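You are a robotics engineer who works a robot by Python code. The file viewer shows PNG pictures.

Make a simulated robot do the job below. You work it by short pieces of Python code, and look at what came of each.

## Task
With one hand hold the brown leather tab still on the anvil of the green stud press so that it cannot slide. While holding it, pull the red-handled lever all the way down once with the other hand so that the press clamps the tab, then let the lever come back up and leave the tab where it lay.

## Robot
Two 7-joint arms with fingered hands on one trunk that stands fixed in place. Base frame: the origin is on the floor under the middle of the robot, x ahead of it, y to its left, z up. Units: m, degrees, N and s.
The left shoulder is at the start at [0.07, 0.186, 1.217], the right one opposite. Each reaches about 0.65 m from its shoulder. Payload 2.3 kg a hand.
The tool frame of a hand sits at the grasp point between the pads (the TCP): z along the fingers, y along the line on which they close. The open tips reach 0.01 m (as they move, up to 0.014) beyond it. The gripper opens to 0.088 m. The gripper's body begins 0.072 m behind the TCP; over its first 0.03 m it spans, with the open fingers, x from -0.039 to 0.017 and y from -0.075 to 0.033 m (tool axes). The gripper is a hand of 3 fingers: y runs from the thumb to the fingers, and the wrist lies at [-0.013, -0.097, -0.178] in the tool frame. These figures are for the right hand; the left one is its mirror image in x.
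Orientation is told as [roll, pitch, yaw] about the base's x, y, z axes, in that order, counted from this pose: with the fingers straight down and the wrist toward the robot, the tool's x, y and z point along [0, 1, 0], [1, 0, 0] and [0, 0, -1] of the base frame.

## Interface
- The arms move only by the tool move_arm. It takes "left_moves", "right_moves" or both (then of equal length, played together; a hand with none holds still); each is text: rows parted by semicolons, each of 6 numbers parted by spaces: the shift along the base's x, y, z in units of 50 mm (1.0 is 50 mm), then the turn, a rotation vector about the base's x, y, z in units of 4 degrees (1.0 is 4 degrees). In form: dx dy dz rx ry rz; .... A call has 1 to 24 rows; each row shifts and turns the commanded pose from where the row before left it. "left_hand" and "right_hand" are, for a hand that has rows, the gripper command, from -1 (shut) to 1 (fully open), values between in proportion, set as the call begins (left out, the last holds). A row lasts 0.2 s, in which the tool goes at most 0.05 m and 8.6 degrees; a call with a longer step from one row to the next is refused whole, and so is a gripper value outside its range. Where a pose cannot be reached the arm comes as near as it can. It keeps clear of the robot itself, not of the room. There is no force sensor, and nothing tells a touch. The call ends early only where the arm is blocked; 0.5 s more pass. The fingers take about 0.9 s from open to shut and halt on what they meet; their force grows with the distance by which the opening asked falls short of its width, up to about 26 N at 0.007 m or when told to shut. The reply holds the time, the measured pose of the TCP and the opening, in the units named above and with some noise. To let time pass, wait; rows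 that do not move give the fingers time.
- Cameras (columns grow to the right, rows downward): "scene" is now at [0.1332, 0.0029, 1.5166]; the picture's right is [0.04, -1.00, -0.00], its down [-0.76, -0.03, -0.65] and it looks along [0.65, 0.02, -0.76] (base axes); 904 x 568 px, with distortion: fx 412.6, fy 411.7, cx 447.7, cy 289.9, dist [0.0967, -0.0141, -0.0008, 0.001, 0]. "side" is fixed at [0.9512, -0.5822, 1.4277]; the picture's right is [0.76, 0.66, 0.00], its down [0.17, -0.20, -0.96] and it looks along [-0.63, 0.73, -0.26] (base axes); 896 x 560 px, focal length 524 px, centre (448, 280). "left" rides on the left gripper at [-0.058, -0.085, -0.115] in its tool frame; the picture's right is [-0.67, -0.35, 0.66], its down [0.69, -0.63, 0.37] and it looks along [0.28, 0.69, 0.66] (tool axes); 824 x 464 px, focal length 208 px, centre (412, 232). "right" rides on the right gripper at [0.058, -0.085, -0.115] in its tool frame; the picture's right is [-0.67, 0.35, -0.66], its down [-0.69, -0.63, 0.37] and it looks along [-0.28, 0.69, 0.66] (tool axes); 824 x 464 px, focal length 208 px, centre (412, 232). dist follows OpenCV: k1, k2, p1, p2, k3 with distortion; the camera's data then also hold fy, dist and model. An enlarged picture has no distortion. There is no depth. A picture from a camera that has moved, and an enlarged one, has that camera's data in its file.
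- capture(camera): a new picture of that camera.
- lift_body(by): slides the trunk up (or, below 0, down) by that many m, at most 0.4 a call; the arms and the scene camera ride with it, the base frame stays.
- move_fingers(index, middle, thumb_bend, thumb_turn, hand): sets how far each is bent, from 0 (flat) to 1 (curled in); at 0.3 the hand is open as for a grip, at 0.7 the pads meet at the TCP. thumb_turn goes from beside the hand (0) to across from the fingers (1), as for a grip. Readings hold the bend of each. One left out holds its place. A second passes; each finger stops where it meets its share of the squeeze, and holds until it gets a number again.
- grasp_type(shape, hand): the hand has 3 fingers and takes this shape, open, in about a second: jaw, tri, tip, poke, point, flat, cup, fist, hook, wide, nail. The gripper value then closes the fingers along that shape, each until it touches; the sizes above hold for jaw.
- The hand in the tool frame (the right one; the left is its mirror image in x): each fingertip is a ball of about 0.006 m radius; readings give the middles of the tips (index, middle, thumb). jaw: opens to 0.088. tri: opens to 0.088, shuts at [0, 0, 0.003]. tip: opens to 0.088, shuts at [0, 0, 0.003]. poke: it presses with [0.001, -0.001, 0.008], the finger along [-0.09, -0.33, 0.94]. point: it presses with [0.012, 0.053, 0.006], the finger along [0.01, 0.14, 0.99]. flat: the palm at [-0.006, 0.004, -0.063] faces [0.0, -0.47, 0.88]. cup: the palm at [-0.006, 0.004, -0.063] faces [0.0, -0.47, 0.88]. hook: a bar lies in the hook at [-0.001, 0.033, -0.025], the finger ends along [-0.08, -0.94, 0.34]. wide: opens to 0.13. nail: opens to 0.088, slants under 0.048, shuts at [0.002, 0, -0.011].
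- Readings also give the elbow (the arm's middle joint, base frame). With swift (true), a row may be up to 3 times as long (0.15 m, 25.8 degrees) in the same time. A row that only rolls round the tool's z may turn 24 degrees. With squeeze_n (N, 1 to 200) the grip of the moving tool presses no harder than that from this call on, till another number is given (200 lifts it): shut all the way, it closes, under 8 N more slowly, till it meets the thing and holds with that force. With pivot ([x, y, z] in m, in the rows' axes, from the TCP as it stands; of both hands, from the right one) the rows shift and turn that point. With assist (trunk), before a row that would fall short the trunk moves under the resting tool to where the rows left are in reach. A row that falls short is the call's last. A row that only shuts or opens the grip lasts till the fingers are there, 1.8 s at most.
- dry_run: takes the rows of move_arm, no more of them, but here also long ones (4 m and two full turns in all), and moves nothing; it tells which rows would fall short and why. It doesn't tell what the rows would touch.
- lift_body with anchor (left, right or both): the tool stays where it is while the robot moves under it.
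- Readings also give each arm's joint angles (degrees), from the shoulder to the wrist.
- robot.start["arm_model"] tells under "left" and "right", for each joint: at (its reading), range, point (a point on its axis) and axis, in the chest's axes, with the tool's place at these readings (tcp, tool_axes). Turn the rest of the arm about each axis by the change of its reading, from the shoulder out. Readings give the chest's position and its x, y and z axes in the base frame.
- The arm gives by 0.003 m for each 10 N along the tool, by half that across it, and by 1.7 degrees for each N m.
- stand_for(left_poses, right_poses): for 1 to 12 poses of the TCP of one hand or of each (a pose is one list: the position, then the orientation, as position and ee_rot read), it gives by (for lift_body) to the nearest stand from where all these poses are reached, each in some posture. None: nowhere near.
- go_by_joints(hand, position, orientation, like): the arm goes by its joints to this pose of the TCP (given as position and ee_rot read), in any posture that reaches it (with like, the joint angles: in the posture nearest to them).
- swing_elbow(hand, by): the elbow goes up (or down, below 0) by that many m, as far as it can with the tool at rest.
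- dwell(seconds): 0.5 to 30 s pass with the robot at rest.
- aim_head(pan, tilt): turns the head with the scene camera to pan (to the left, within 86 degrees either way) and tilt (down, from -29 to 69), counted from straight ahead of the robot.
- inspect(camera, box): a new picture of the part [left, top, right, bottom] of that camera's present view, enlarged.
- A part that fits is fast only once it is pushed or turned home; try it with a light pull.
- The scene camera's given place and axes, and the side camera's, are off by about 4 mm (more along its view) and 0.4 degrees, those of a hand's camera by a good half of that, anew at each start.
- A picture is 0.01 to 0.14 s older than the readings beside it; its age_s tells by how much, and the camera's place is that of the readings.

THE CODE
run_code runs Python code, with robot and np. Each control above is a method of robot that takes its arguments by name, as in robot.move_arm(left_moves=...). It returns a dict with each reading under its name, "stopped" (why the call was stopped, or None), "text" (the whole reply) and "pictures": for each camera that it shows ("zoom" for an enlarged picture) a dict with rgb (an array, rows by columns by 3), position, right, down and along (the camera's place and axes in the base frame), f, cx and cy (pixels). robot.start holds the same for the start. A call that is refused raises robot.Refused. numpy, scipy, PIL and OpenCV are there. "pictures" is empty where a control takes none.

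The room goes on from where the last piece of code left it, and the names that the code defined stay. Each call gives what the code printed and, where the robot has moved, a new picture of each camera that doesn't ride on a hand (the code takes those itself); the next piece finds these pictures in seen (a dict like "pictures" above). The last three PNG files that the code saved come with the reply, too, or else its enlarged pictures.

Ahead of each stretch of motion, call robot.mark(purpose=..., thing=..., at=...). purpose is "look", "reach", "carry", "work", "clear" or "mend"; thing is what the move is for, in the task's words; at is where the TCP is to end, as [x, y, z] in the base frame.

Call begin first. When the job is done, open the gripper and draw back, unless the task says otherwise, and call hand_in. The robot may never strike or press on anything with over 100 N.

Request:
begin()

```text
The code runs in /workdir/runs/start0.
time: 0.0
left_position: [0.3736, 0.1462, 1.3696]
left_ee_rot: [-0.1, -0.1, 0.0]
left_opening: 0.0874
left_shape: jaw
left_bend: [0.3, 0.3, 0.3, 0.97]
left_fingertips: [[-0.005, 0.0496, 0.002], [0.0094, 0.0495, 0.0027], [-0.0006, -0.0496, 0.0014]]
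left_joint angles: [164.0, 25.4, 61.1, 68.9, -55.7, -92.5, 35.8]
left_elbow: [0.1403, 0.2636, 1.4202]
right_position: [0.3291, -0.1341, 1.3692]
right_ee_rot: [-0.1, -0.1, 0.0]
right_opening: 0.0877
right_shape: jaw
right_bend: [0.3, 0.3, 0.3, 0.97]
right_fingertips: [[0.0048, 0.0483, 0.0019], [-0.0092, 0.0501, 0.0024], [0.0002, -0.0504, 0.0009]]
right_joint angles: [170.1, 28.8, 64.5, 79.2, -53.7, -95.3, 43.7]
right_elbow: [0.1146, -0.2793, 1.4221]
trunk travel left (down, up): [-0.775, 0.065]
chest position: [0.0026, -0.0005, 1.2182]
chest axes: [[1.0, -0.0002, -0.0031], [0.0002, 1.0, 0.0], [0.0031, 0.0, 1.0]]
head pan, tilt: [2.1, 49.1]
at 0 s; pictures: scene, side
```

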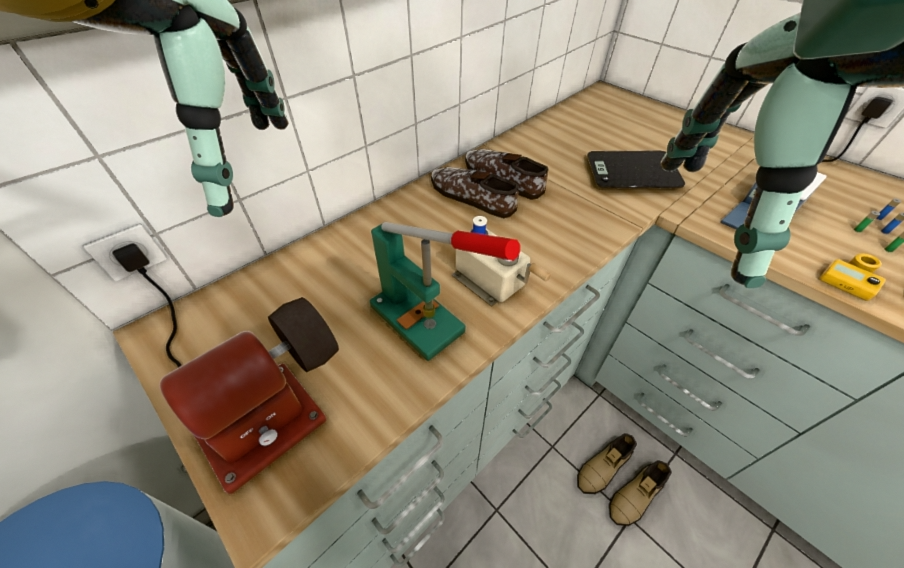

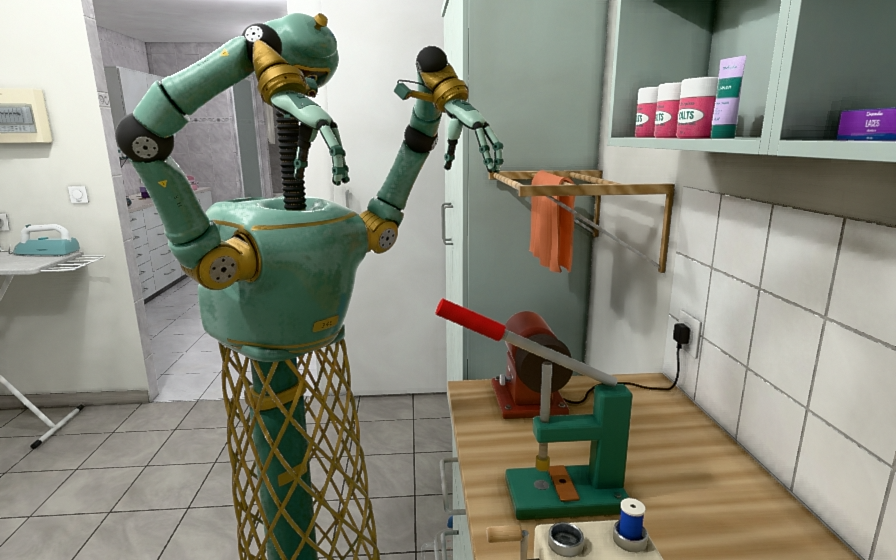

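```python
from PIL import Image
import json
print(robot.start.keys())
a=robot.inspect(camera="scene", box=[350,200,540,370])
b=robot.inspect(camera="side", box=[420,280,680,540])
c=robot.inspect(camera="side", box=[495,430,605,520])
for n,r in (('a',a),('b',b),('c',c)):
    p=r['pictures']['zoom']
    print({k:v for k,v in p.items() if k!='rgb'}, p['rgb'].shape)
    Image.fromarray(p['rgb']).save(n+'.png')
print(a['text'])
print(robot.start['arm_model'])
```

```text
dict_keys(['stopped', 'text', 'time', 'left_position', 'left_ee_rot', 'left_opening', 'left_shape', 'left_bend', 'left_fingertips', 'left_joint angles', 'left_elbow', 'right_position', 'right_ee_rot', 'right_opening', 'right_shape', 'right_bend', 'right_fingertips', 'right_joint angles', 'right_elbow', 'trunk travel left (down, up)', 'chest position', 'chest axes', 'head pan, tilt', 'pictures', 'arm_model'])
{'position': array([0.1332, 0.0029, 1.5166]), 'right': array([ 3.690e-02, -9.993e-01, -1.000e-04]), 'down': array([-0.7576, -0.0279, -0.6521]), 'along': array([ 0.6517,  0.0242, -0.7581]), 'f': 1388.0, 'cx': 461.0, 'cy': 301.3, 'age_s': 0.038} (571, 904, 3)
{'position': array([ 0.9512, -0.5822,  1.4277]), 'right': array([0.755 , 0.6557, 0.    ]), 'down': array([ 0.1735, -0.1998, -0.9643]), 'along': array([-0.6324,  0.7281, -0.2646]), 'f': 1128.3, 'cx': 228.3, 'cy': 0.0, 'age_s': 0.07} (560, 896, 3)
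{'position': array([ 0.9512, -0.5822,  1.4277]), 'right': array([0.755 , 0.6557, 0.    ]), 'down': array([ 0.1735, -0.1998, -0.9643]), 'along': array([-0.6324,  0.7281, -0.2646]), 'f': 3259.6, 'cx': -186.7, 'cy': -933.3, 'age_s': 0.07} (560, 896, 3)
3.36 times; it has an f, cx and cy of its own
{'left': {'at': [164.0, 25.42, 61.05, 68.89, -55.66, -92.47, 35.78], 'range': [[-66.0, 170.0], [-23.0, 147.0], [-147.0, 147.0], [2.0, 144.0], [-164.0, 164.0], [-115.0, 115.0], [-172.0, 172.0]], 'point': [[0.0662, 0.1322, -0.0001], [0.0662, 0.1859, -0.0001], [0.0831, 0.2154, 0.0596], [0.1356, 0.266, 0.204], [0.178, 0.2424, 0.2564], [0.2668, 0.1587, 0.3321], [0.3002, 0.1587, 0.2884]], 'axis': [[0.0, -1.0, 0.0], [-0.9621, 0.0, 0.2726], [-0.2462, -0.4293, -0.8689], [0.7853, 0.4371, -0.4385], [-0.6186, 0.5827, -0.5271], [-0.4637, -0.8123, -0.3538], [-0.607, 0.0004, 0.7947]], 'slides': [False, False, False, False, False, False, False], 'tcp': [0.3649, 0.1459, 0.1549], 'tool_axes': [[-0.0012, 1.0, -0.0014], [1.0, 0.0012, 0.0065], [0.0065, -0.0013, -1.0]]}, 'right': {'at': [170.07, 28.75, 64.5, 79.17, -53.67, -95.33, 43.67], 'range': [[-66.0, 170.0], [-23.0, 147.0], [-147.0, 147.0], [2.0, 144.0], [-164.0, 164.0], [-115.0, 115.0], [-172.0, 172.0]], 'point': [[0.0662, -0.1322, -0.0001], [0.0662, -0.1859, -0.0001], [0.0764, -0.219, 0.0592], [0.1116, -0.2778, 0.2058], [0.1478, -0.2457, 0.2583], [0.222, -0.147, 0.3317], [0.2553, -0.147, 0.288]], 'axis': [[0.0, -1.0, 0.0], [0.9856, 0.0, -0.1693], [0.1484, -0.481, 0.8641], [-0.8545, 0.3775, 0.3569], [0.5169, 0.6868, 0.511], [0.5484, -0.724, 0.4185], [0.6066, -0.0001, -0.795]], 'slides': [False, False, False, False, False, False, False], 'tcp': [0.3199, -0.1343, 0.1545], 'tool_axes': [[0.0009, 1.0, 0.0006], [1.0, -0.0009, 0.006], [0.006, 0.0006,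 -1.0]]}}
at 0 s; pictures: a.png, b.png, c.png
```

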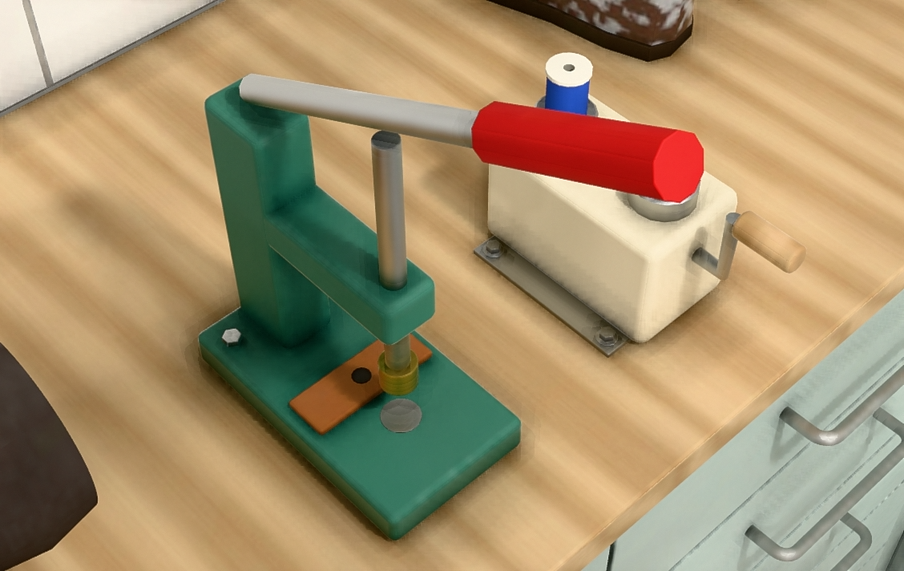

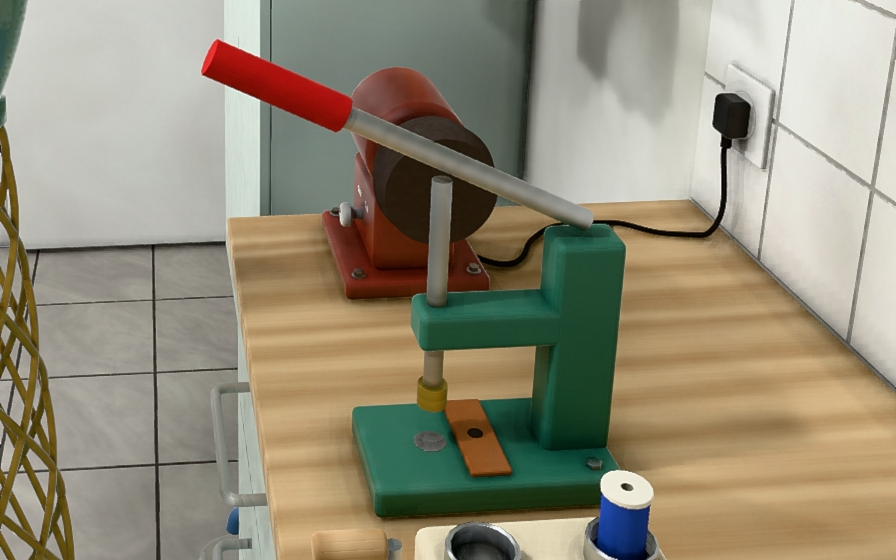

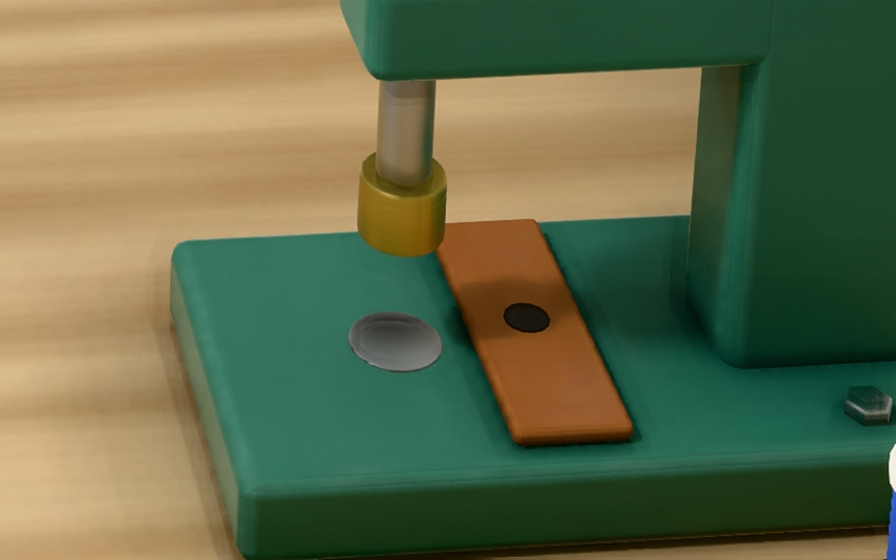

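```python
import cv2
Z={}
Z['a']=a['pictures']['zoom'];Z['b']=b['pictures']['zoom'];Z['c']=c['pictures']['zoom']
def zoom(n,cam,box):
    r=robot.inspect(camera=cam, box=box); p=r['pictures']['zoom']; Z[n]=p
    Image.fromarray(p['rgb']).save(n+'.png'); print(n,p['rgb'].shape,p['f'],p['cx'],p['cy']); return p
def ray(p,uv):
    d=np.array(p['along'])+np.array(p['right'])*(uv[0]-p['cx'])/p['f']+np.array(p['down'])*(uv[1]-p['cy'])/p['f']
    return np.array(p['position']),d/np.linalg.norm(d)
def tri(*obs):
    A=np.zeros((3,3));B=np.zeros(3);rs=[]
    for p,uv in obs:
        o,d=ray(p,uv);M=np.eye(3)-np.outer(d,d);A+=M;B+=M@o;rs.append((o,M))
    X=np.linalg.solve(A,B)
    return X,[round(float(np.linalg.norm(M@(X-o))),4) for o,M in rs]
def onz(p,uv,z):
    o,d=ray(p,uv);return o+d*(z-o[2])/d[2]
def proj(p,X):
    v=np.array(X)-np.array(p['position']);z=v@np.array(p['along'])
    return np.array([p['cx']+p['f']*(v@np.array(p['right']))/z,p['cy']+p['f']*(v@np.array(p['down']))/z])
zoom('d','scene',[360,270,480,365])
zoom('e','scene',[365,205,530,300])
zoom('f','side',[425,285,640,420])
```

```text
d (571, 904, 3) 2479.3 617.4 119.5
e (571, 904, 3) 2269.5 453.4 490.3
f (560, 896, 3) 2173.0 97.5 -20.7
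at 0 s; pictures: d.png, e.png, f.png
```

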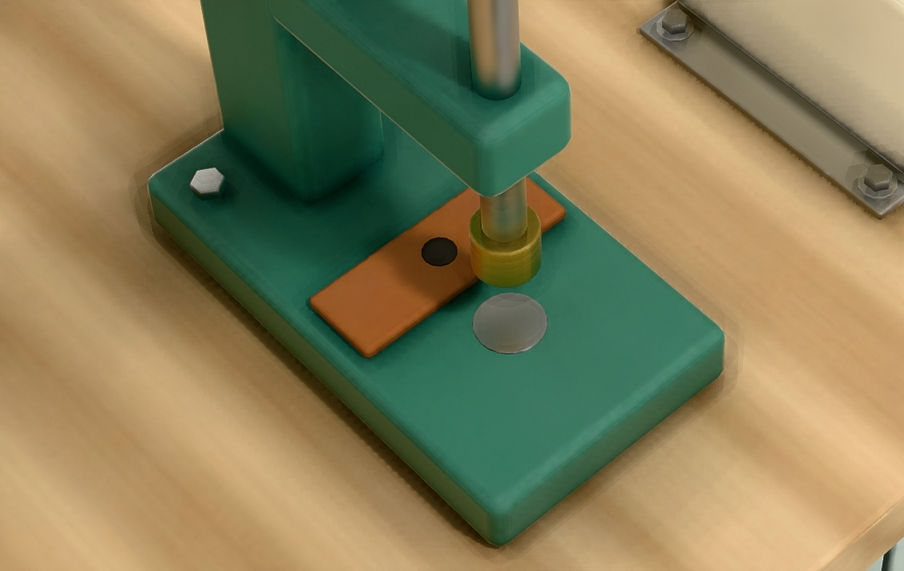

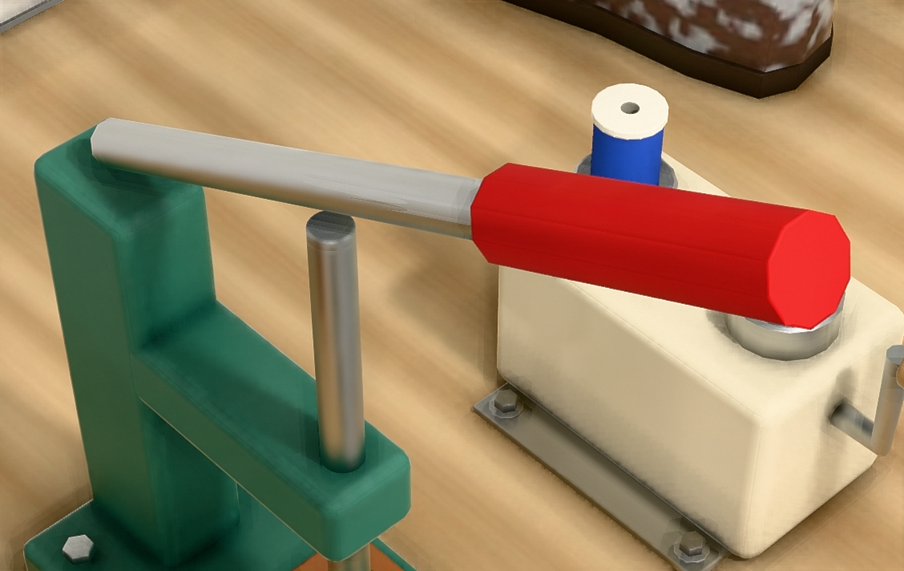

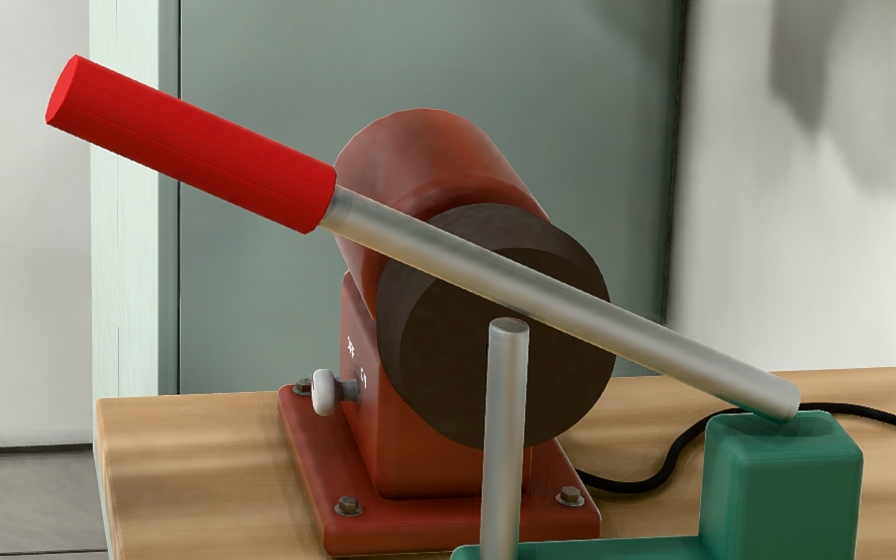

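```python
np.set_printoptions(precision=4,suppress=True)
d,c,e,f,b=Z['d'],Z['c'],Z['e'],Z['f'],Z['b']
P={}
def T(n,*o):
    X,r=tri(*o);P[n]=X;print(n,X,r)
T('anvil',(d,(510,323)),(c,(395,341.5)))
T('mark',(d,(439,251.5)),(c,(527,317.5)))
T('tab_Rfront',(d,(566,212)),(c,(516,437)))
T('tab_Lback',(d,(309,301)),(c,(536,220)))
T('base_Lfront',(d,(497,514)),(c,(175,243)))
T('base_Rfront',(d,(723,333)),(c,(245,490)))
T('die_bottom',(d,(506,262)),(c,(401,232)))
T('ramtop',(e,(331,229)),(f,(509,326)))
T('hend',(e,(808,269)),(f,(62,89)))
T('hstart',(e,(494,213)),(f,(321,200)))
T('pivotend',(e,(102,141)),(f,(791,402)))
for z in (P['anvil'][2],):
    for n,uv in dict(Lb=(309,301),Lf=(369,357),Rf=(566,212),bLf=(497,514),bRf=(723,333),bLb=(149,181),anv=(510,323)).items(): print(n,onz(d,uv,z))
    for n,uv in dict(Lb=(536,220),Rb=(633,431),Rf=(516,437),bLf=(175,243),bRf=(245,490),anv=(395,341.5)).items(): print('c',n,onz(c,uv,z))
```

```text
anvil [0.5902 0.0559 0.8901] [0.0036, 0.0036]
mark [0.6141 0.08   0.895 ] [0.0039, 0.0039]
tab_Rfront [0.6333 0.0406 0.8925] [0.0037, 0.0037]
tab_Lback [0.5946 0.1194 0.8937] [0.0044, 0.0044]
base_Lfront [0.5222 0.0554 0.8881] [0.0036, 0.0036]
base_Rfront [ 0.5902 -0.0113  0.8869] [0.0027, 0.0027]
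die_bottom [0.59   0.0561 0.9219] [0.0038, 0.0038]
ramtop [0.5889 0.0554 1.0987] [0.0041, 0.0041]
hend [ 0.4758 -0.0561  1.1932] [0.002, 0.002]
hstart [0.5392 0.0095 1.1491] [0.0021, 0.0021]
pivotend [0.6637 0.1322 1.0639] [0.0044, 0.0044]
Lb [0.5932 0.1168 0.8901]
Lf [0.5726 0.0958 0.8901]
Rf [0.6318 0.038  0.8901]
bLf [0.518  0.0525 0.8901]
bRf [ 0.5856 -0.0131  0.8901]
bLb [0.6397 0.1747 0.8901]
anv [0.587  0.0532 0.8901]
c Lb [0.593  0.1302 0.8901]
c Rb [0.6536 0.069  0.8901]
c Rf [0.6329 0.0481 0.8901]
c bLf [0.5247 0.0574 0.8901]
c bRf [ 0.5931 -0.0116  0.8901]
c anv [0.5911 0.0603 0.8901]
at 0 s; pictures: none, as the robot has not moved
```

```python
for cam in ('left','right'):
    r=robot.capture(camera=cam); p=r['pictures'][cam]; Z[cam+'0']=p
    Image.fromarray(p['rgb']).save(cam+'0.png')
    print({k:v for k,v in p.items() if k!='rgb'})
    print(proj(p,P['anvil']),proj(p,P['hend']),proj(p,P['pivotend']))
zoom('g','side',[230,30,520,200])
```

```text
{'position': array([0.2876, 0.0868, 1.4859]), 'right': array([-0.3465, -0.6714, -0.6551]), 'down': array([-0.6297,  0.6841, -0.3681]), 'along': array([ 0.6952,  0.285 , -0.6598]), 'f': 207.5, 'cx': 412.0, 'cy': 232.0, 'age_s': 0.019}
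[518.8497 234.6485] [574.9718 152.5278] [455.3907 213.0757]
{'position': array([ 0.2436, -0.0759,  1.4855]), 'right': array([ 0.3471, -0.6714,  0.6547]), 'down': array([-0.6307, -0.6838, -0.3669]), 'along': array([ 0.694 , -0.2856, -0.6609]), 'f': 207.5, 'cx': 412.0, 'cy': 232.0, 'age_s': 0.033}
[287.4629 200.5983] [338.1439 200.607 ] [302.3361 129.3745]
g (560, 896, 3) 1618.5 673.5 789.8
at 0 s; pictures: left0.png, right0.png, g.png
```

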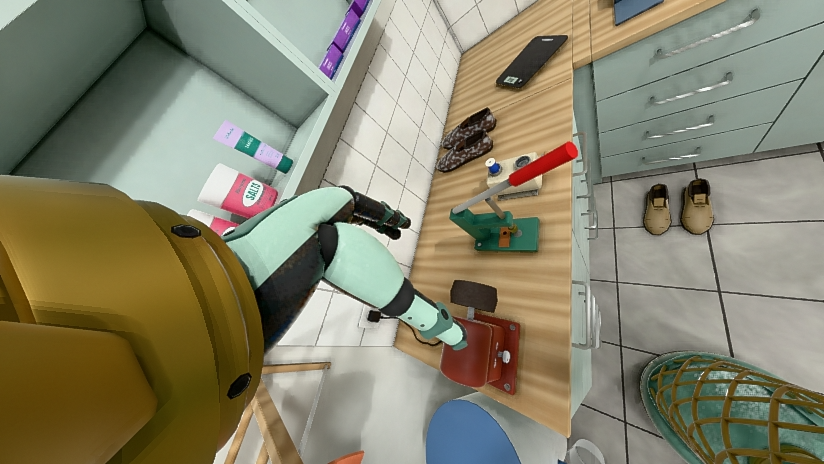

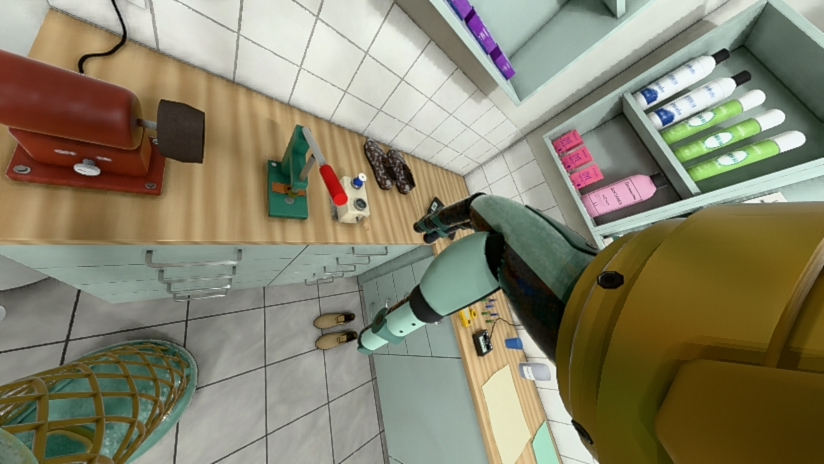

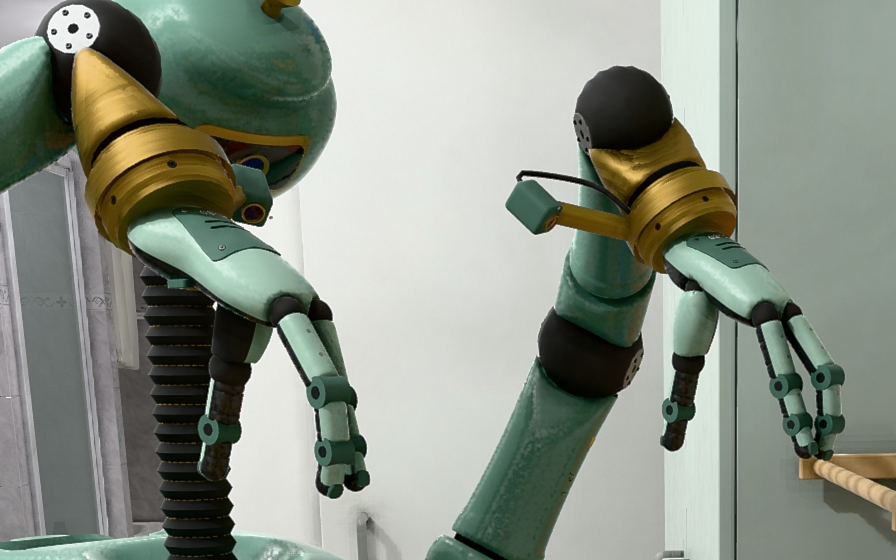

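```python
zoom('l1','left',[440,135,600,265])
zoom('r1','right',[250,115,380,225])
zoom('s2','scene',[240,280,400,390])
```

```text
l1 (464, 824, 3) 740.7 26.5 346.2
r1 (464, 824, 3) 875.4 821.2 493.5
s2 (571, 904, 3) 2148.3 1104.8 51.5
at 0 s; pictures: l1.png, r1.png, s2.png
```

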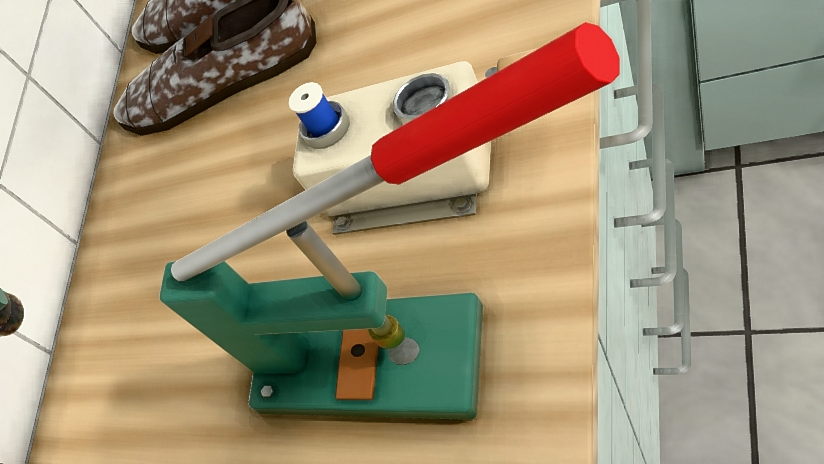

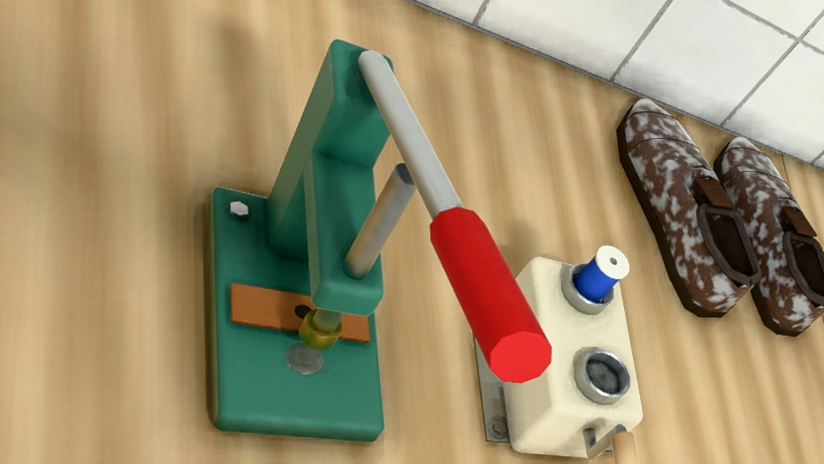

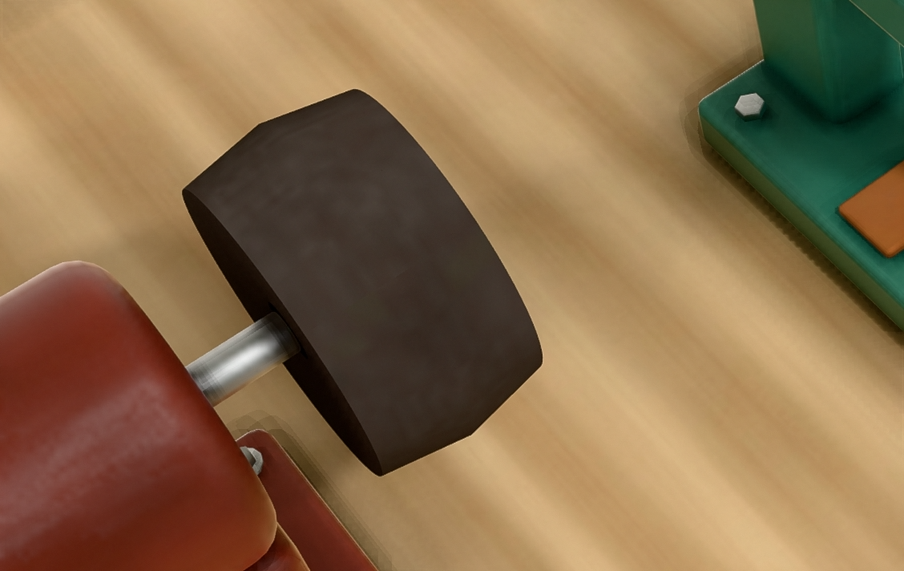

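```python
from scipy.optimize import least_squares
from scipy.spatial.transform import Rotation as Rot
camof={'a':'scene','d':'scene','e':'scene','s2':'scene','b':'side','c':'side','f':'side','g':'side','l1':'left','r1':'right','left0':'left','right0':'right'}
OBS={
'anvil':[('d',(510,323)),('c',(395,341.5)),('l1',(403.5,351)),('r1',(305,358.5))],
'mark':[('d',(439,251.5)),('c',(527,317.5)),('l1',(358,350.5))],
'hend':[('e',(808,269)),('f',(62,89)),('l1',(597,53)),('r1',(520,357))],
'ramtop':[('e',(331,229)),('f',(509,326)),('l1',(296,229))],
'spool':[('e',(630,108)),('b',(627,487)),('l1',(305,96)),('r1',(613,261))],
'boltL':[('d',(207,180)),('l1',(266.5,391)),('r1',(238.5,207.5))],
'tLb':[('d',(309,301)),('c',(536,220)),('l1',(336,398.5)),('r1',(231,283))],
'tLf':[('d',(369,356)),('l1',(373,398.5)),('r1',(231,319.5))],
'tRf':[('d',(566,212)),('c',(516,437)),('r1',(370,339.5))],
'pivotend':[('e',(102,141)),('f',(791,402)),('l1',(177,271)),('r1',(370,61))],
}
cams=['scene','side','left','right']
sig={'scene':(0.004,0.4),'side':(0.004,0.4),'left':(0.0025,0.25),'right':(0.0025,0.25)}
def corr(p,dc):
    q=dict(p);R=Rot.from_rotvec(dc[3:]).as_matrix()
    q['position']=np.array(p['position'])+dc[:3]
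    for k in('right','down','along'):q[k]=R@np.array(p[k])
    return q
names=list(OBS)
X0=np.array([tri(*[(Z[i],uv) for i,uv in OBS[n]])[0] for n in names])
def res(x):
    dc=x[:24].reshape(4,6);X=x[24:].reshape(-1,3);r=[]
    for k,cn in enumerate(cams):
        r+=list(dc[k,:3]/(sig[cn][0]/1.4))+list(dc[k,3:]/np.radians(sig[cn][1]/1.4))
    for n,Xi in zip(names,X):
        for i,uv in OBS[n]:
            q=corr(Z[i],dc[cams.index(camof[i])]);w=Z[i]['f']*0.0008*(2.5 if n=='pivotend' else 1)
            r+=list((proj(q,Xi)-uv)/w)
    return np.array(r)
s=least_squares(res,np.r_[np.zeros(24),X0.ravel()])
DC=dict(zip(cams,s.x[:24].reshape(4,6)));print(s.cost)
for k in cams:print(k,DC[k][:3],np.degrees(DC[k][3:]))
cov=np.linalg.inv(s.jac.T@s.jac);sd=np.sqrt(np.diag(cov))[24:].reshape(-1,3)
for n,X,s_ in zip(names,s.x[24:].reshape(-1,3),sd):P[n]=X;print(n,X,s_)
def C(i):return corr(Z[i],DC[camof[i]])
dv=P['hend']-P['pivotend'];print(np.degrees(np.arctan2(-dv[1],-dv[0])),np.degrees(np.arctan2(dv[2],np.hypot(*dv[:2]))),np.linalg.norm(dv))
# grinder wheel
print('wheel face centre',tri((C('s2'),(455,225)),(C('f'),(506,348))))
print('shaft',tri((C('s2'),(285,333)),(C('right0'),(157,125)),(C('left0'),(471,307))))
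```

```text
11.09905122171257
scene [-0.0007  0.0021  0.0038] [ 0.1284 -0.409  -0.252 ]
side [ 0.0003  0.0007 -0.001 ] [-0.2045  0.0874 -0.1127]
left [ 0.0001 -0.0007 -0.0024] [ 0.002  -0.0591 -0.006 ]
right [ 0.     -0.0003  0.0013] [0.0403 0.0898 0.1257]
anvil [0.5948 0.0548 0.8915] [0.0021 0.0018 0.0034]
mark [0.6186 0.079  0.8965] [0.0022 0.0019 0.0034]
hend [ 0.481  -0.0572  1.1936] [0.0017 0.0014 0.0021]
ramtop [0.5938 0.0549 1.0997] [0.002  0.0016 0.0025]
spool [ 0.7702 -0.0368  0.9994] [0.0023 0.0017 0.0027]
boltL [0.6463 0.1574 0.8965] [0.0028 0.0022 0.0042]
tLb [0.5991 0.1185 0.895 ] [0.0021 0.002  0.0035]
tLf [0.5758 0.0974 0.8998] [0.0023 0.0019 0.004 ]
tRf [0.6384 0.0393 0.8949] [0.0022 0.0018 0.0033]
pivotend [0.6686 0.1303 1.0657] [0.0024 0.0019 0.0028]
44.9738588632012 25.731657642843366 0.2944380138697768
wheel face centre (array([0.5051, 0.2105, 1.009 ]), [0.0003, 0.0003])
shaft (array([0.4588, 0.2462, 1.0229]), [0.0031, 0.0027, 0.0029])
at 0 s; pictures: none, as the robot has not moved
```

```python
U=np.array([-1,-1,0])/2**.5; V=np.array([-1,1,0])/2**.5; UP=np.array([0,0,1.])
O=P['anvil'].copy()
def uvz(X): d_=np.array(X)-O; return np.array([d_@U,d_@V,X[2]])
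def W(u,v,z): return np.array([O[0],O[1],0])+u*U+v*V+z*UP
def onv(p,uv,v):
    o,d_=ray(p,uv); t=(v-(o-O)@V)/(d_@V); return uvz(o+t*d_)
for n in P: print(n,uvz(P[n]))
print('arm front bottom',onv(C('c'),(378,79),-0.015),'arm/col',onv(C('c'),(765,63),-0.015))
print('arm top', onv(C('b'),(424,308),-0.015))
print('arm corner tri',uvz(tri((C('d'),(570,140)),(C('c'),(378,79)))[0]), uvz(tri((C('d'),(487,195)),(C('c'),(345,18)))[0]))
print('die bottom',onv(C('c'),(401,232),0),'die L/R',onv(C('c'),(358,225),0),onv(C('c'),(445,225),0))
print('handle edges',onv(C('f'),(78,55),0),onv(C('f'),(46,123),0),onv(C('f'),(336,168),0),onv(C('f'),(306,234),0))
print('pivot end',onv(C('f'),(791,402),0),'col top',onv(C('f'),(770,425),0))
print('grinder knob',uvz(tri((C('right0'),(87,171)),(C('left0'),(507,357)),(C('f'),(322,392)))[0]))
R0=np.array([[0,1,0],[1,0,0],[0,0,-1.]]).T
def Rof(rpy): return Rot.from_euler('xyz',rpy,degrees=True).as_matrix()@R0
def rpyof(R): return Rot.from_matrix(R@R0.T).as_euler('xyz',degrees=True)
CMD={h:(np.array(robot.start[h+'_position']),Rof(robot.start[h+'_ee_rot'])) for h in('left','right')}
def rows(h,poses):
    p,R=CMD[h];out=[]
    for q,S in poses:
        dp=(q-p)/0.05; dr=np.degrees(Rot.from_matrix(S@R.T).as_rotvec())/4
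        out.append(' '.join('%.4f'%x for x in np.r_[dp,dr])); p,R=q,S
    return '; '.join(out)
def slerp(R,S,t): return Rot.from_rotvec(Rot.from_matrix(S@R.T).as_rotvec()*t).as_matrix()@R
def ease(n):
    t=np.arange(1,n+1)/n; return 0.5*t+0.5*(3*t**2-2*t**3)
def bez(p0,p1,p2,t): return (1-t)**2*p0+2*t*(1-t)*p1+t*t*p2
TIP=np.array([-0.012,0.053,0.006])
RL=Rof([0,-12,0])
tipH=W(-0.034,0.030,0.896+0.035)
pL=tipH-RL@TIP
p0,Rs=CMD['left']
mid=pL+np.array([-0.07,0.01,0.13])
pathL=[(bez(p0,mid,pL,t),slerp(Rs,RL,t)) for t in ease(15)]
print(pL);print(robot.dry_run(left_moves=rows('left',pathL))['text'])
```

```text
anvil [0.     0.     0.8915]
mark [-0.0339  0.0003  0.8965]
tab_Rfront [-0.0172 -0.0373  0.8925]
tab_Lback [-0.0455  0.0459  0.8937]
base_Lfront [0.0509 0.0518 0.8881]
base_Rfront [ 0.05   -0.0435  0.8869]
die_bottom [0.0025 0.0043 0.9219]
ramtop [0.0006 0.0008 1.0997]
hend [0.1596 0.0013 1.1936]
hstart [0.0714 0.0073 1.1491]
pivotend [-0.1056  0.0012  1.0657]
spool [-0.0592 -0.1888  0.9994]
boltL [-0.109   0.0362  0.8965]
tLb [-0.048  0.042  0.895]
tLf [-0.0167  0.0436  0.8998]
tRf [-0.0198 -0.0418  0.8949]
arm front bottom [ 0.0119 -0.015   0.9777] arm/col [-0.0845 -0.015   0.9774]
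arm top [ 0.0132 -0.015   1.0112]
arm corner tri [ 0.0122 -0.0158  0.9782] [0.012  0.0147 0.977 ]
die bottom [ 0.     -0.      0.9237] die L/R [ 0.0112 -0.      0.9264] [-0.0112 -0.      0.9252]
handle edges [ 0.1544 -0.      1.2058] [ 0.1655 -0.      1.1817] [0.0648 0.     1.1623] [0.0748 0.     1.1381]
pivot end [-0.1051 -0.      1.0666] col top [-0.098   0.      1.0576]
grinder knob [0.0095 0.3177 0.9188]
[0.5446 0.1121 0.9258]
every row is in reach
left fingertips at the last pose, as now bent (base frame): [[0.591, 0.107, 0.934], [0.592, 0.121, 0.934], [0.494, 0.112, 0.915]]
at 0 s; pictures: scene, side
```

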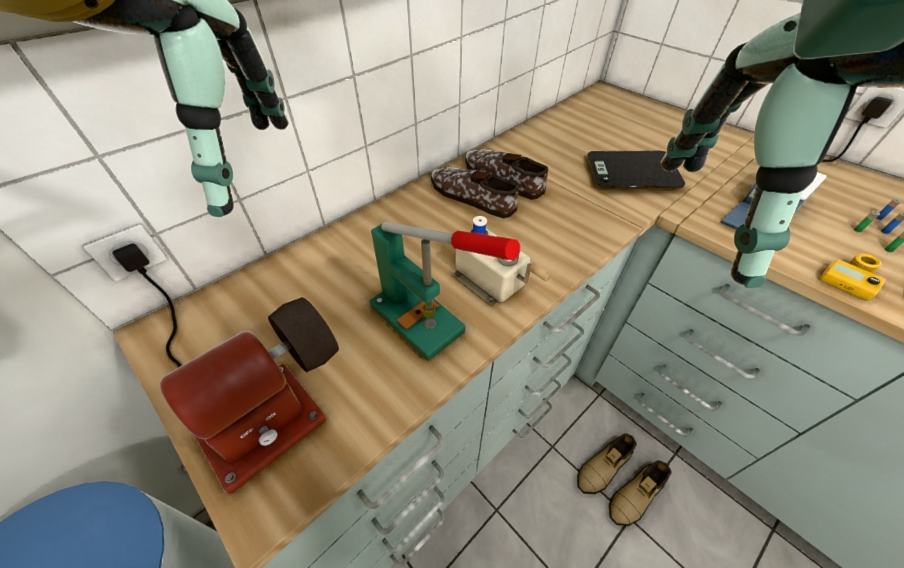

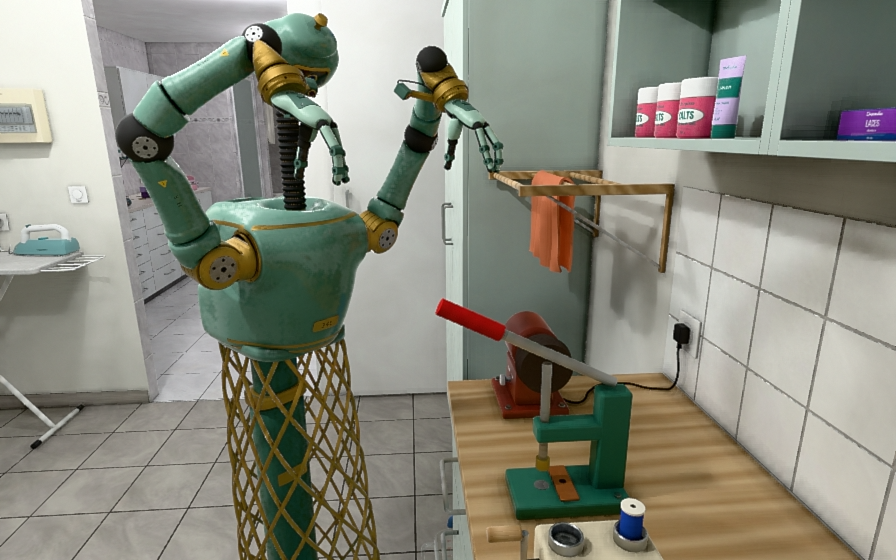

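```python
robot.mark(purpose="reach",thing="brown leather tab",at=[float(x) for x in pL])
r=robot.grasp_type(shape="point",hand="left");print(r['text'])
zoom('g2','side',[380,35,540,185])
r2=robot.capture(camera='left');Image.fromarray(r2['pictures']['left']['rgb']).save('left1.png')
```

```text
time: 1.6
left_position: [0.3731, 0.1461, 1.3698]
left_ee_rot: [-0.1, -0.1, 0.0]
left_opening: 0.0
left_shape: point
left_bend: [0.27, 0.96, 0.98, 0.58]
left_fingertips: [[-0.0108, 0.054, -0.001], [0.0082, -0.0071, -0.0435], [-0.0164, 0.0282, -0.0222]]
left_joint angles: [164.0, 25.4, 61.1, 68.9, -55.6, -92.6, 35.8]
left_elbow: [0.1403, 0.2636, 1.4202]
right_position: [0.3291, -0.1341, 1.3694]
right_ee_rot: [-0.1, 0.0, 0.0]
right_opening: 0.0877
right_shape: jaw
right_bend: [0.3, 0.3, 0.3, 0.97]
right_fingertips: [[0.0048, 0.0483, 0.0019], [-0.0092, 0.0501, 0.0024], [0.0002, -0.0504, 0.0009]]
right_joint angles: [170.0, 28.7, 64.5, 79.0, -53.6, -95.4, 43.6]
right_elbow: [0.1146, -0.2793, 1.4221]
trunk travel left (down, up): [-0.775, 0.065]
chest position: [0.0026, -0.0005, 1.2182]
chest axes: [[1.0, 0.0, -0.0031], [0.0, 1.0, 0.0], [0.0031, 0.0, 1.0]]
head pan, tilt: [2.1, 49.1]
g2 (560, 896, 3) 1955.7 403.2 914.7
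at 2 s; pictures: scene, side, g2.png, left1.png
```

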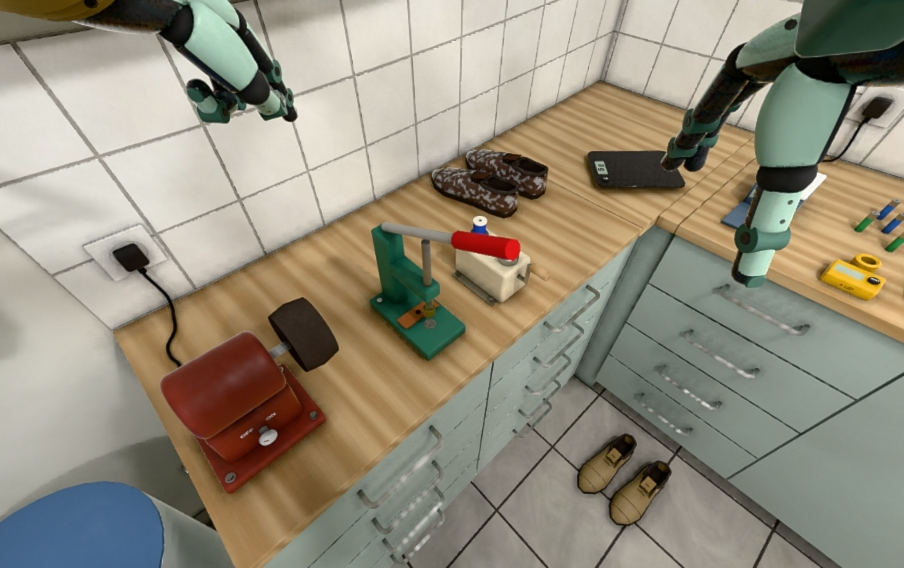

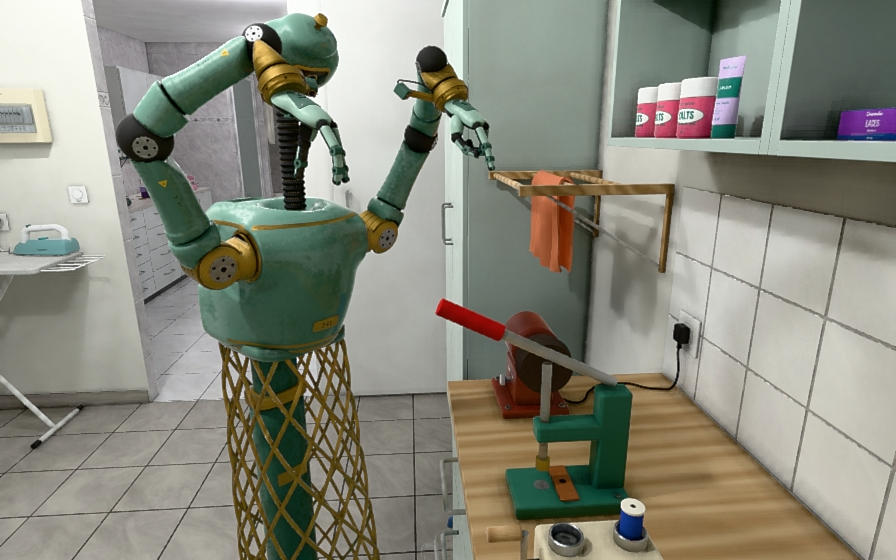

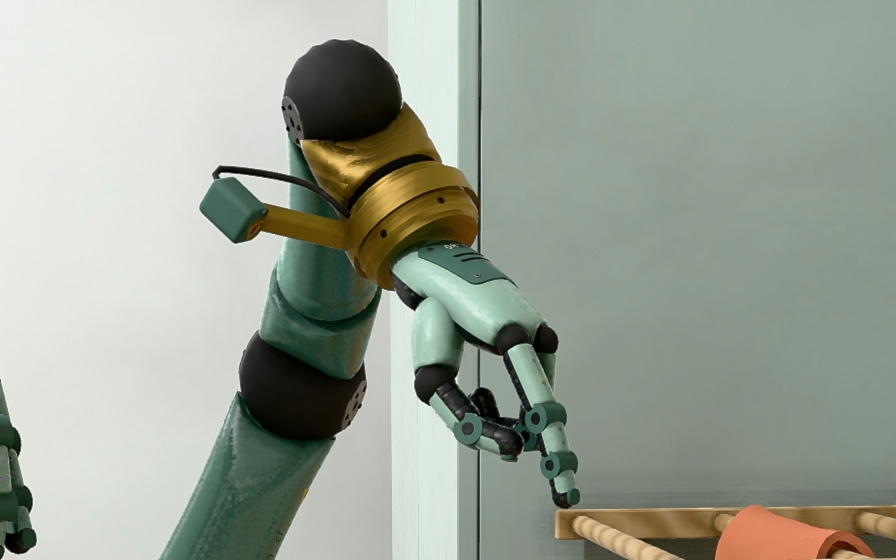

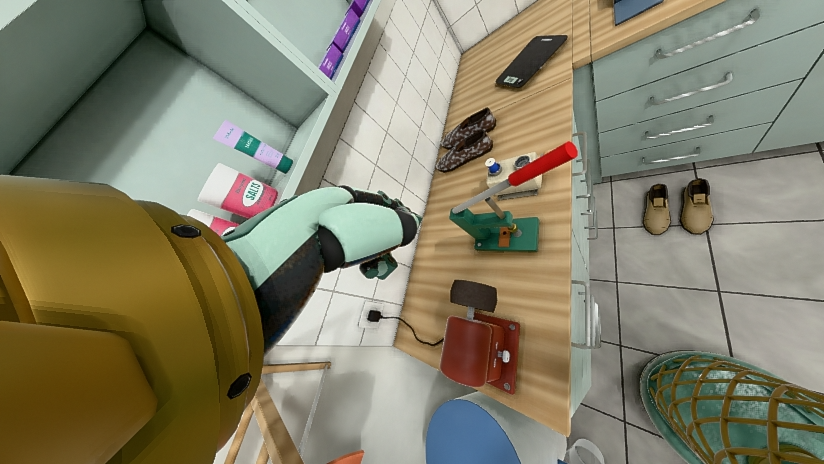

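```python
TIPC=np.array([-0.0108,0.054,-0.001])
RL=Rof([0,-10,0])
pL=W(-0.034,0.030,0.896+0.006+0.022)-RL@TIPC
p0,Rs=CMD['left']
mid=pL+np.array([-0.07,0.0,0.15])
pathL=[(bez(p0,mid,pL,t),slerp(Rs,RL,t)) for t in ease(16)]
# clearance of wrist, flange to the wheel (u -0.095..0.012, v 0.174..0.235, z<1.07) and camera to the lever plane
for q,S in pathL[7:]:
    print(uvz(q+S@np.array([0.013,-0.097,-0.178])),uvz(q+S@np.array([0.013,-0.05,-0.115])),uvz(q+S@np.array([-0.058,-0.085,-0.115])),uvz(q+S@TIPC))
LOG=[]
def go(left=None,right=None,**kw):
    if left: kw['left_moves']=rows('left',left)
    if right: kw['right_moves']=rows('right',right)
    r=robot.move_arm(**kw);LOG.append(r)
    if left: CMD['left']=left[-1]
    if right: CMD['right']=right[-1]
    print('t',r['time'],'stopped',r['stopped'])
    for h in('left','right'):
        p=np.array(r[h+'_position']);R=Rof(r[h+'_ee_rot'])
        print(h,p,r[h+'_ee_rot'],'dev mm',np.round((p-CMD[h][0])*1000,1),'rot',np.round(np.degrees(Rot.from_matrix(R@CMD[h][1].T).as_rotvec()),1),'open',r[h+'_opening'],'bend',r[h+'_bend'],'elbow',r[h+'_elbow'])
        print('   joints',r[h+'_joint angles'],'tips',r[h+'_fingertips'])
    return r
def tipof(r,h='left',i=0): return np.array(r[h+'_position'])+Rof(r[h+'_ee_rot'])@np.array(r[h+'_fingertips'][i])
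robot.mark(purpose="reach",thing="brown leather tab",at=[float(x) for x in pL])
r=go(left=pathL);print('tip',uvz(tipof(r)),r['chest position'])
zoom('d2','scene',[360,270,480,365]);zoom('c2','side',[495,430,605,520]);zoom('l2','left',[350,150,540,290])
```

```text
[0.1147 0.2251 1.2714] [0.0777 0.188  1.2128] [0.1526 0.1624 1.2098] [0.0142 0.0907 1.1084]
[0.1088 0.2156 1.2353] [0.0713 0.1779 1.1774] [0.1461 0.1524 1.1739] [0.0068 0.0797 1.0745]
[0.103  0.2068 1.2017] [0.0649 0.1686 1.1445] [0.1397 0.143  1.1405] [-0.0005  0.0695  1.0432]
[0.0974 0.1988 1.1711] [0.0587 0.1602 1.1146] [0.1335 0.1345 1.1101] [-0.0076  0.0601  1.0147]
[0.092  0.1918 1.1438] [0.0529 0.1527 1.0879] [0.1276 0.127  1.0831] [-0.0143  0.0518  0.9895]
[0.0871 0.1858 1.1201] [0.0476 0.1462 1.0649] [0.1222 0.1205 1.0596] [-0.0204  0.0446  0.9677]
[0.0827 0.1807 1.1002] [0.0428 0.1408 1.0455] [0.1174 0.1151 1.0399] [-0.0258  0.0385  0.9495]
[0.079  0.1767 1.0842] [0.0388 0.1365 1.0299] [0.1134 0.1107 1.0241] [-0.0304  0.0337  0.9349]
[0.0761 0.1737 1.0721] [0.0356 0.1332 1.0182] [0.1102 0.1074 1.0121] [-0.034  0.03   0.924]
t 5.9 stopped None
left [0.5429 0.1086 0.9127] [0.3, -9.9, 0.1] dev mm [-1.7 -2.3 -0.9] rot [0.3 0.1 0.2] open 0.0805 bend [0.29, 1.0, 0.98, 0.87] elbow [0.2947, 0.2339, 1.2112]
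   joints [92.6, 15.9, 44.1, 75.5, -143.9, -37.7, 107.5] tips [[-0.011, 0.0528, 0.0001], [0.0086, -0.0054, -0.0477], [-0.0153, 0.0252, -0.0228]]
right [ 0.3294 -0.1346  1.3693] [0.0, 0.0, 0.0] dev mm [ 0.3 -0.5  0.1] rot [0.1 0.1 0. ] open 0.0878 bend [0.3, 0.3, 0.3, 0.97] elbow [0.1137, -0.2797, 1.4245]
   joints [170.4, 28.9, 64.6, 79.4, -53.5, -95.5, 43.8] tips [[0.0048, 0.0483, 0.0019], [-0.0092, 0.0501, 0.0024], [0.0002, -0.0504, 0.0009]]
tip [-0.0304  0.0302  0.9216] [0.0058, -0.0006, 1.2179]
d2 (571, 904, 3) 2479.3 617.4 119.5
c2 (560, 896, 3) 3259.6 -186.7 -933.3
l2 (464, 824, 3) 687.8 302.6 271.8
at 6 s; pictures: scene, side, d2.png, c2.png, l2.png
```

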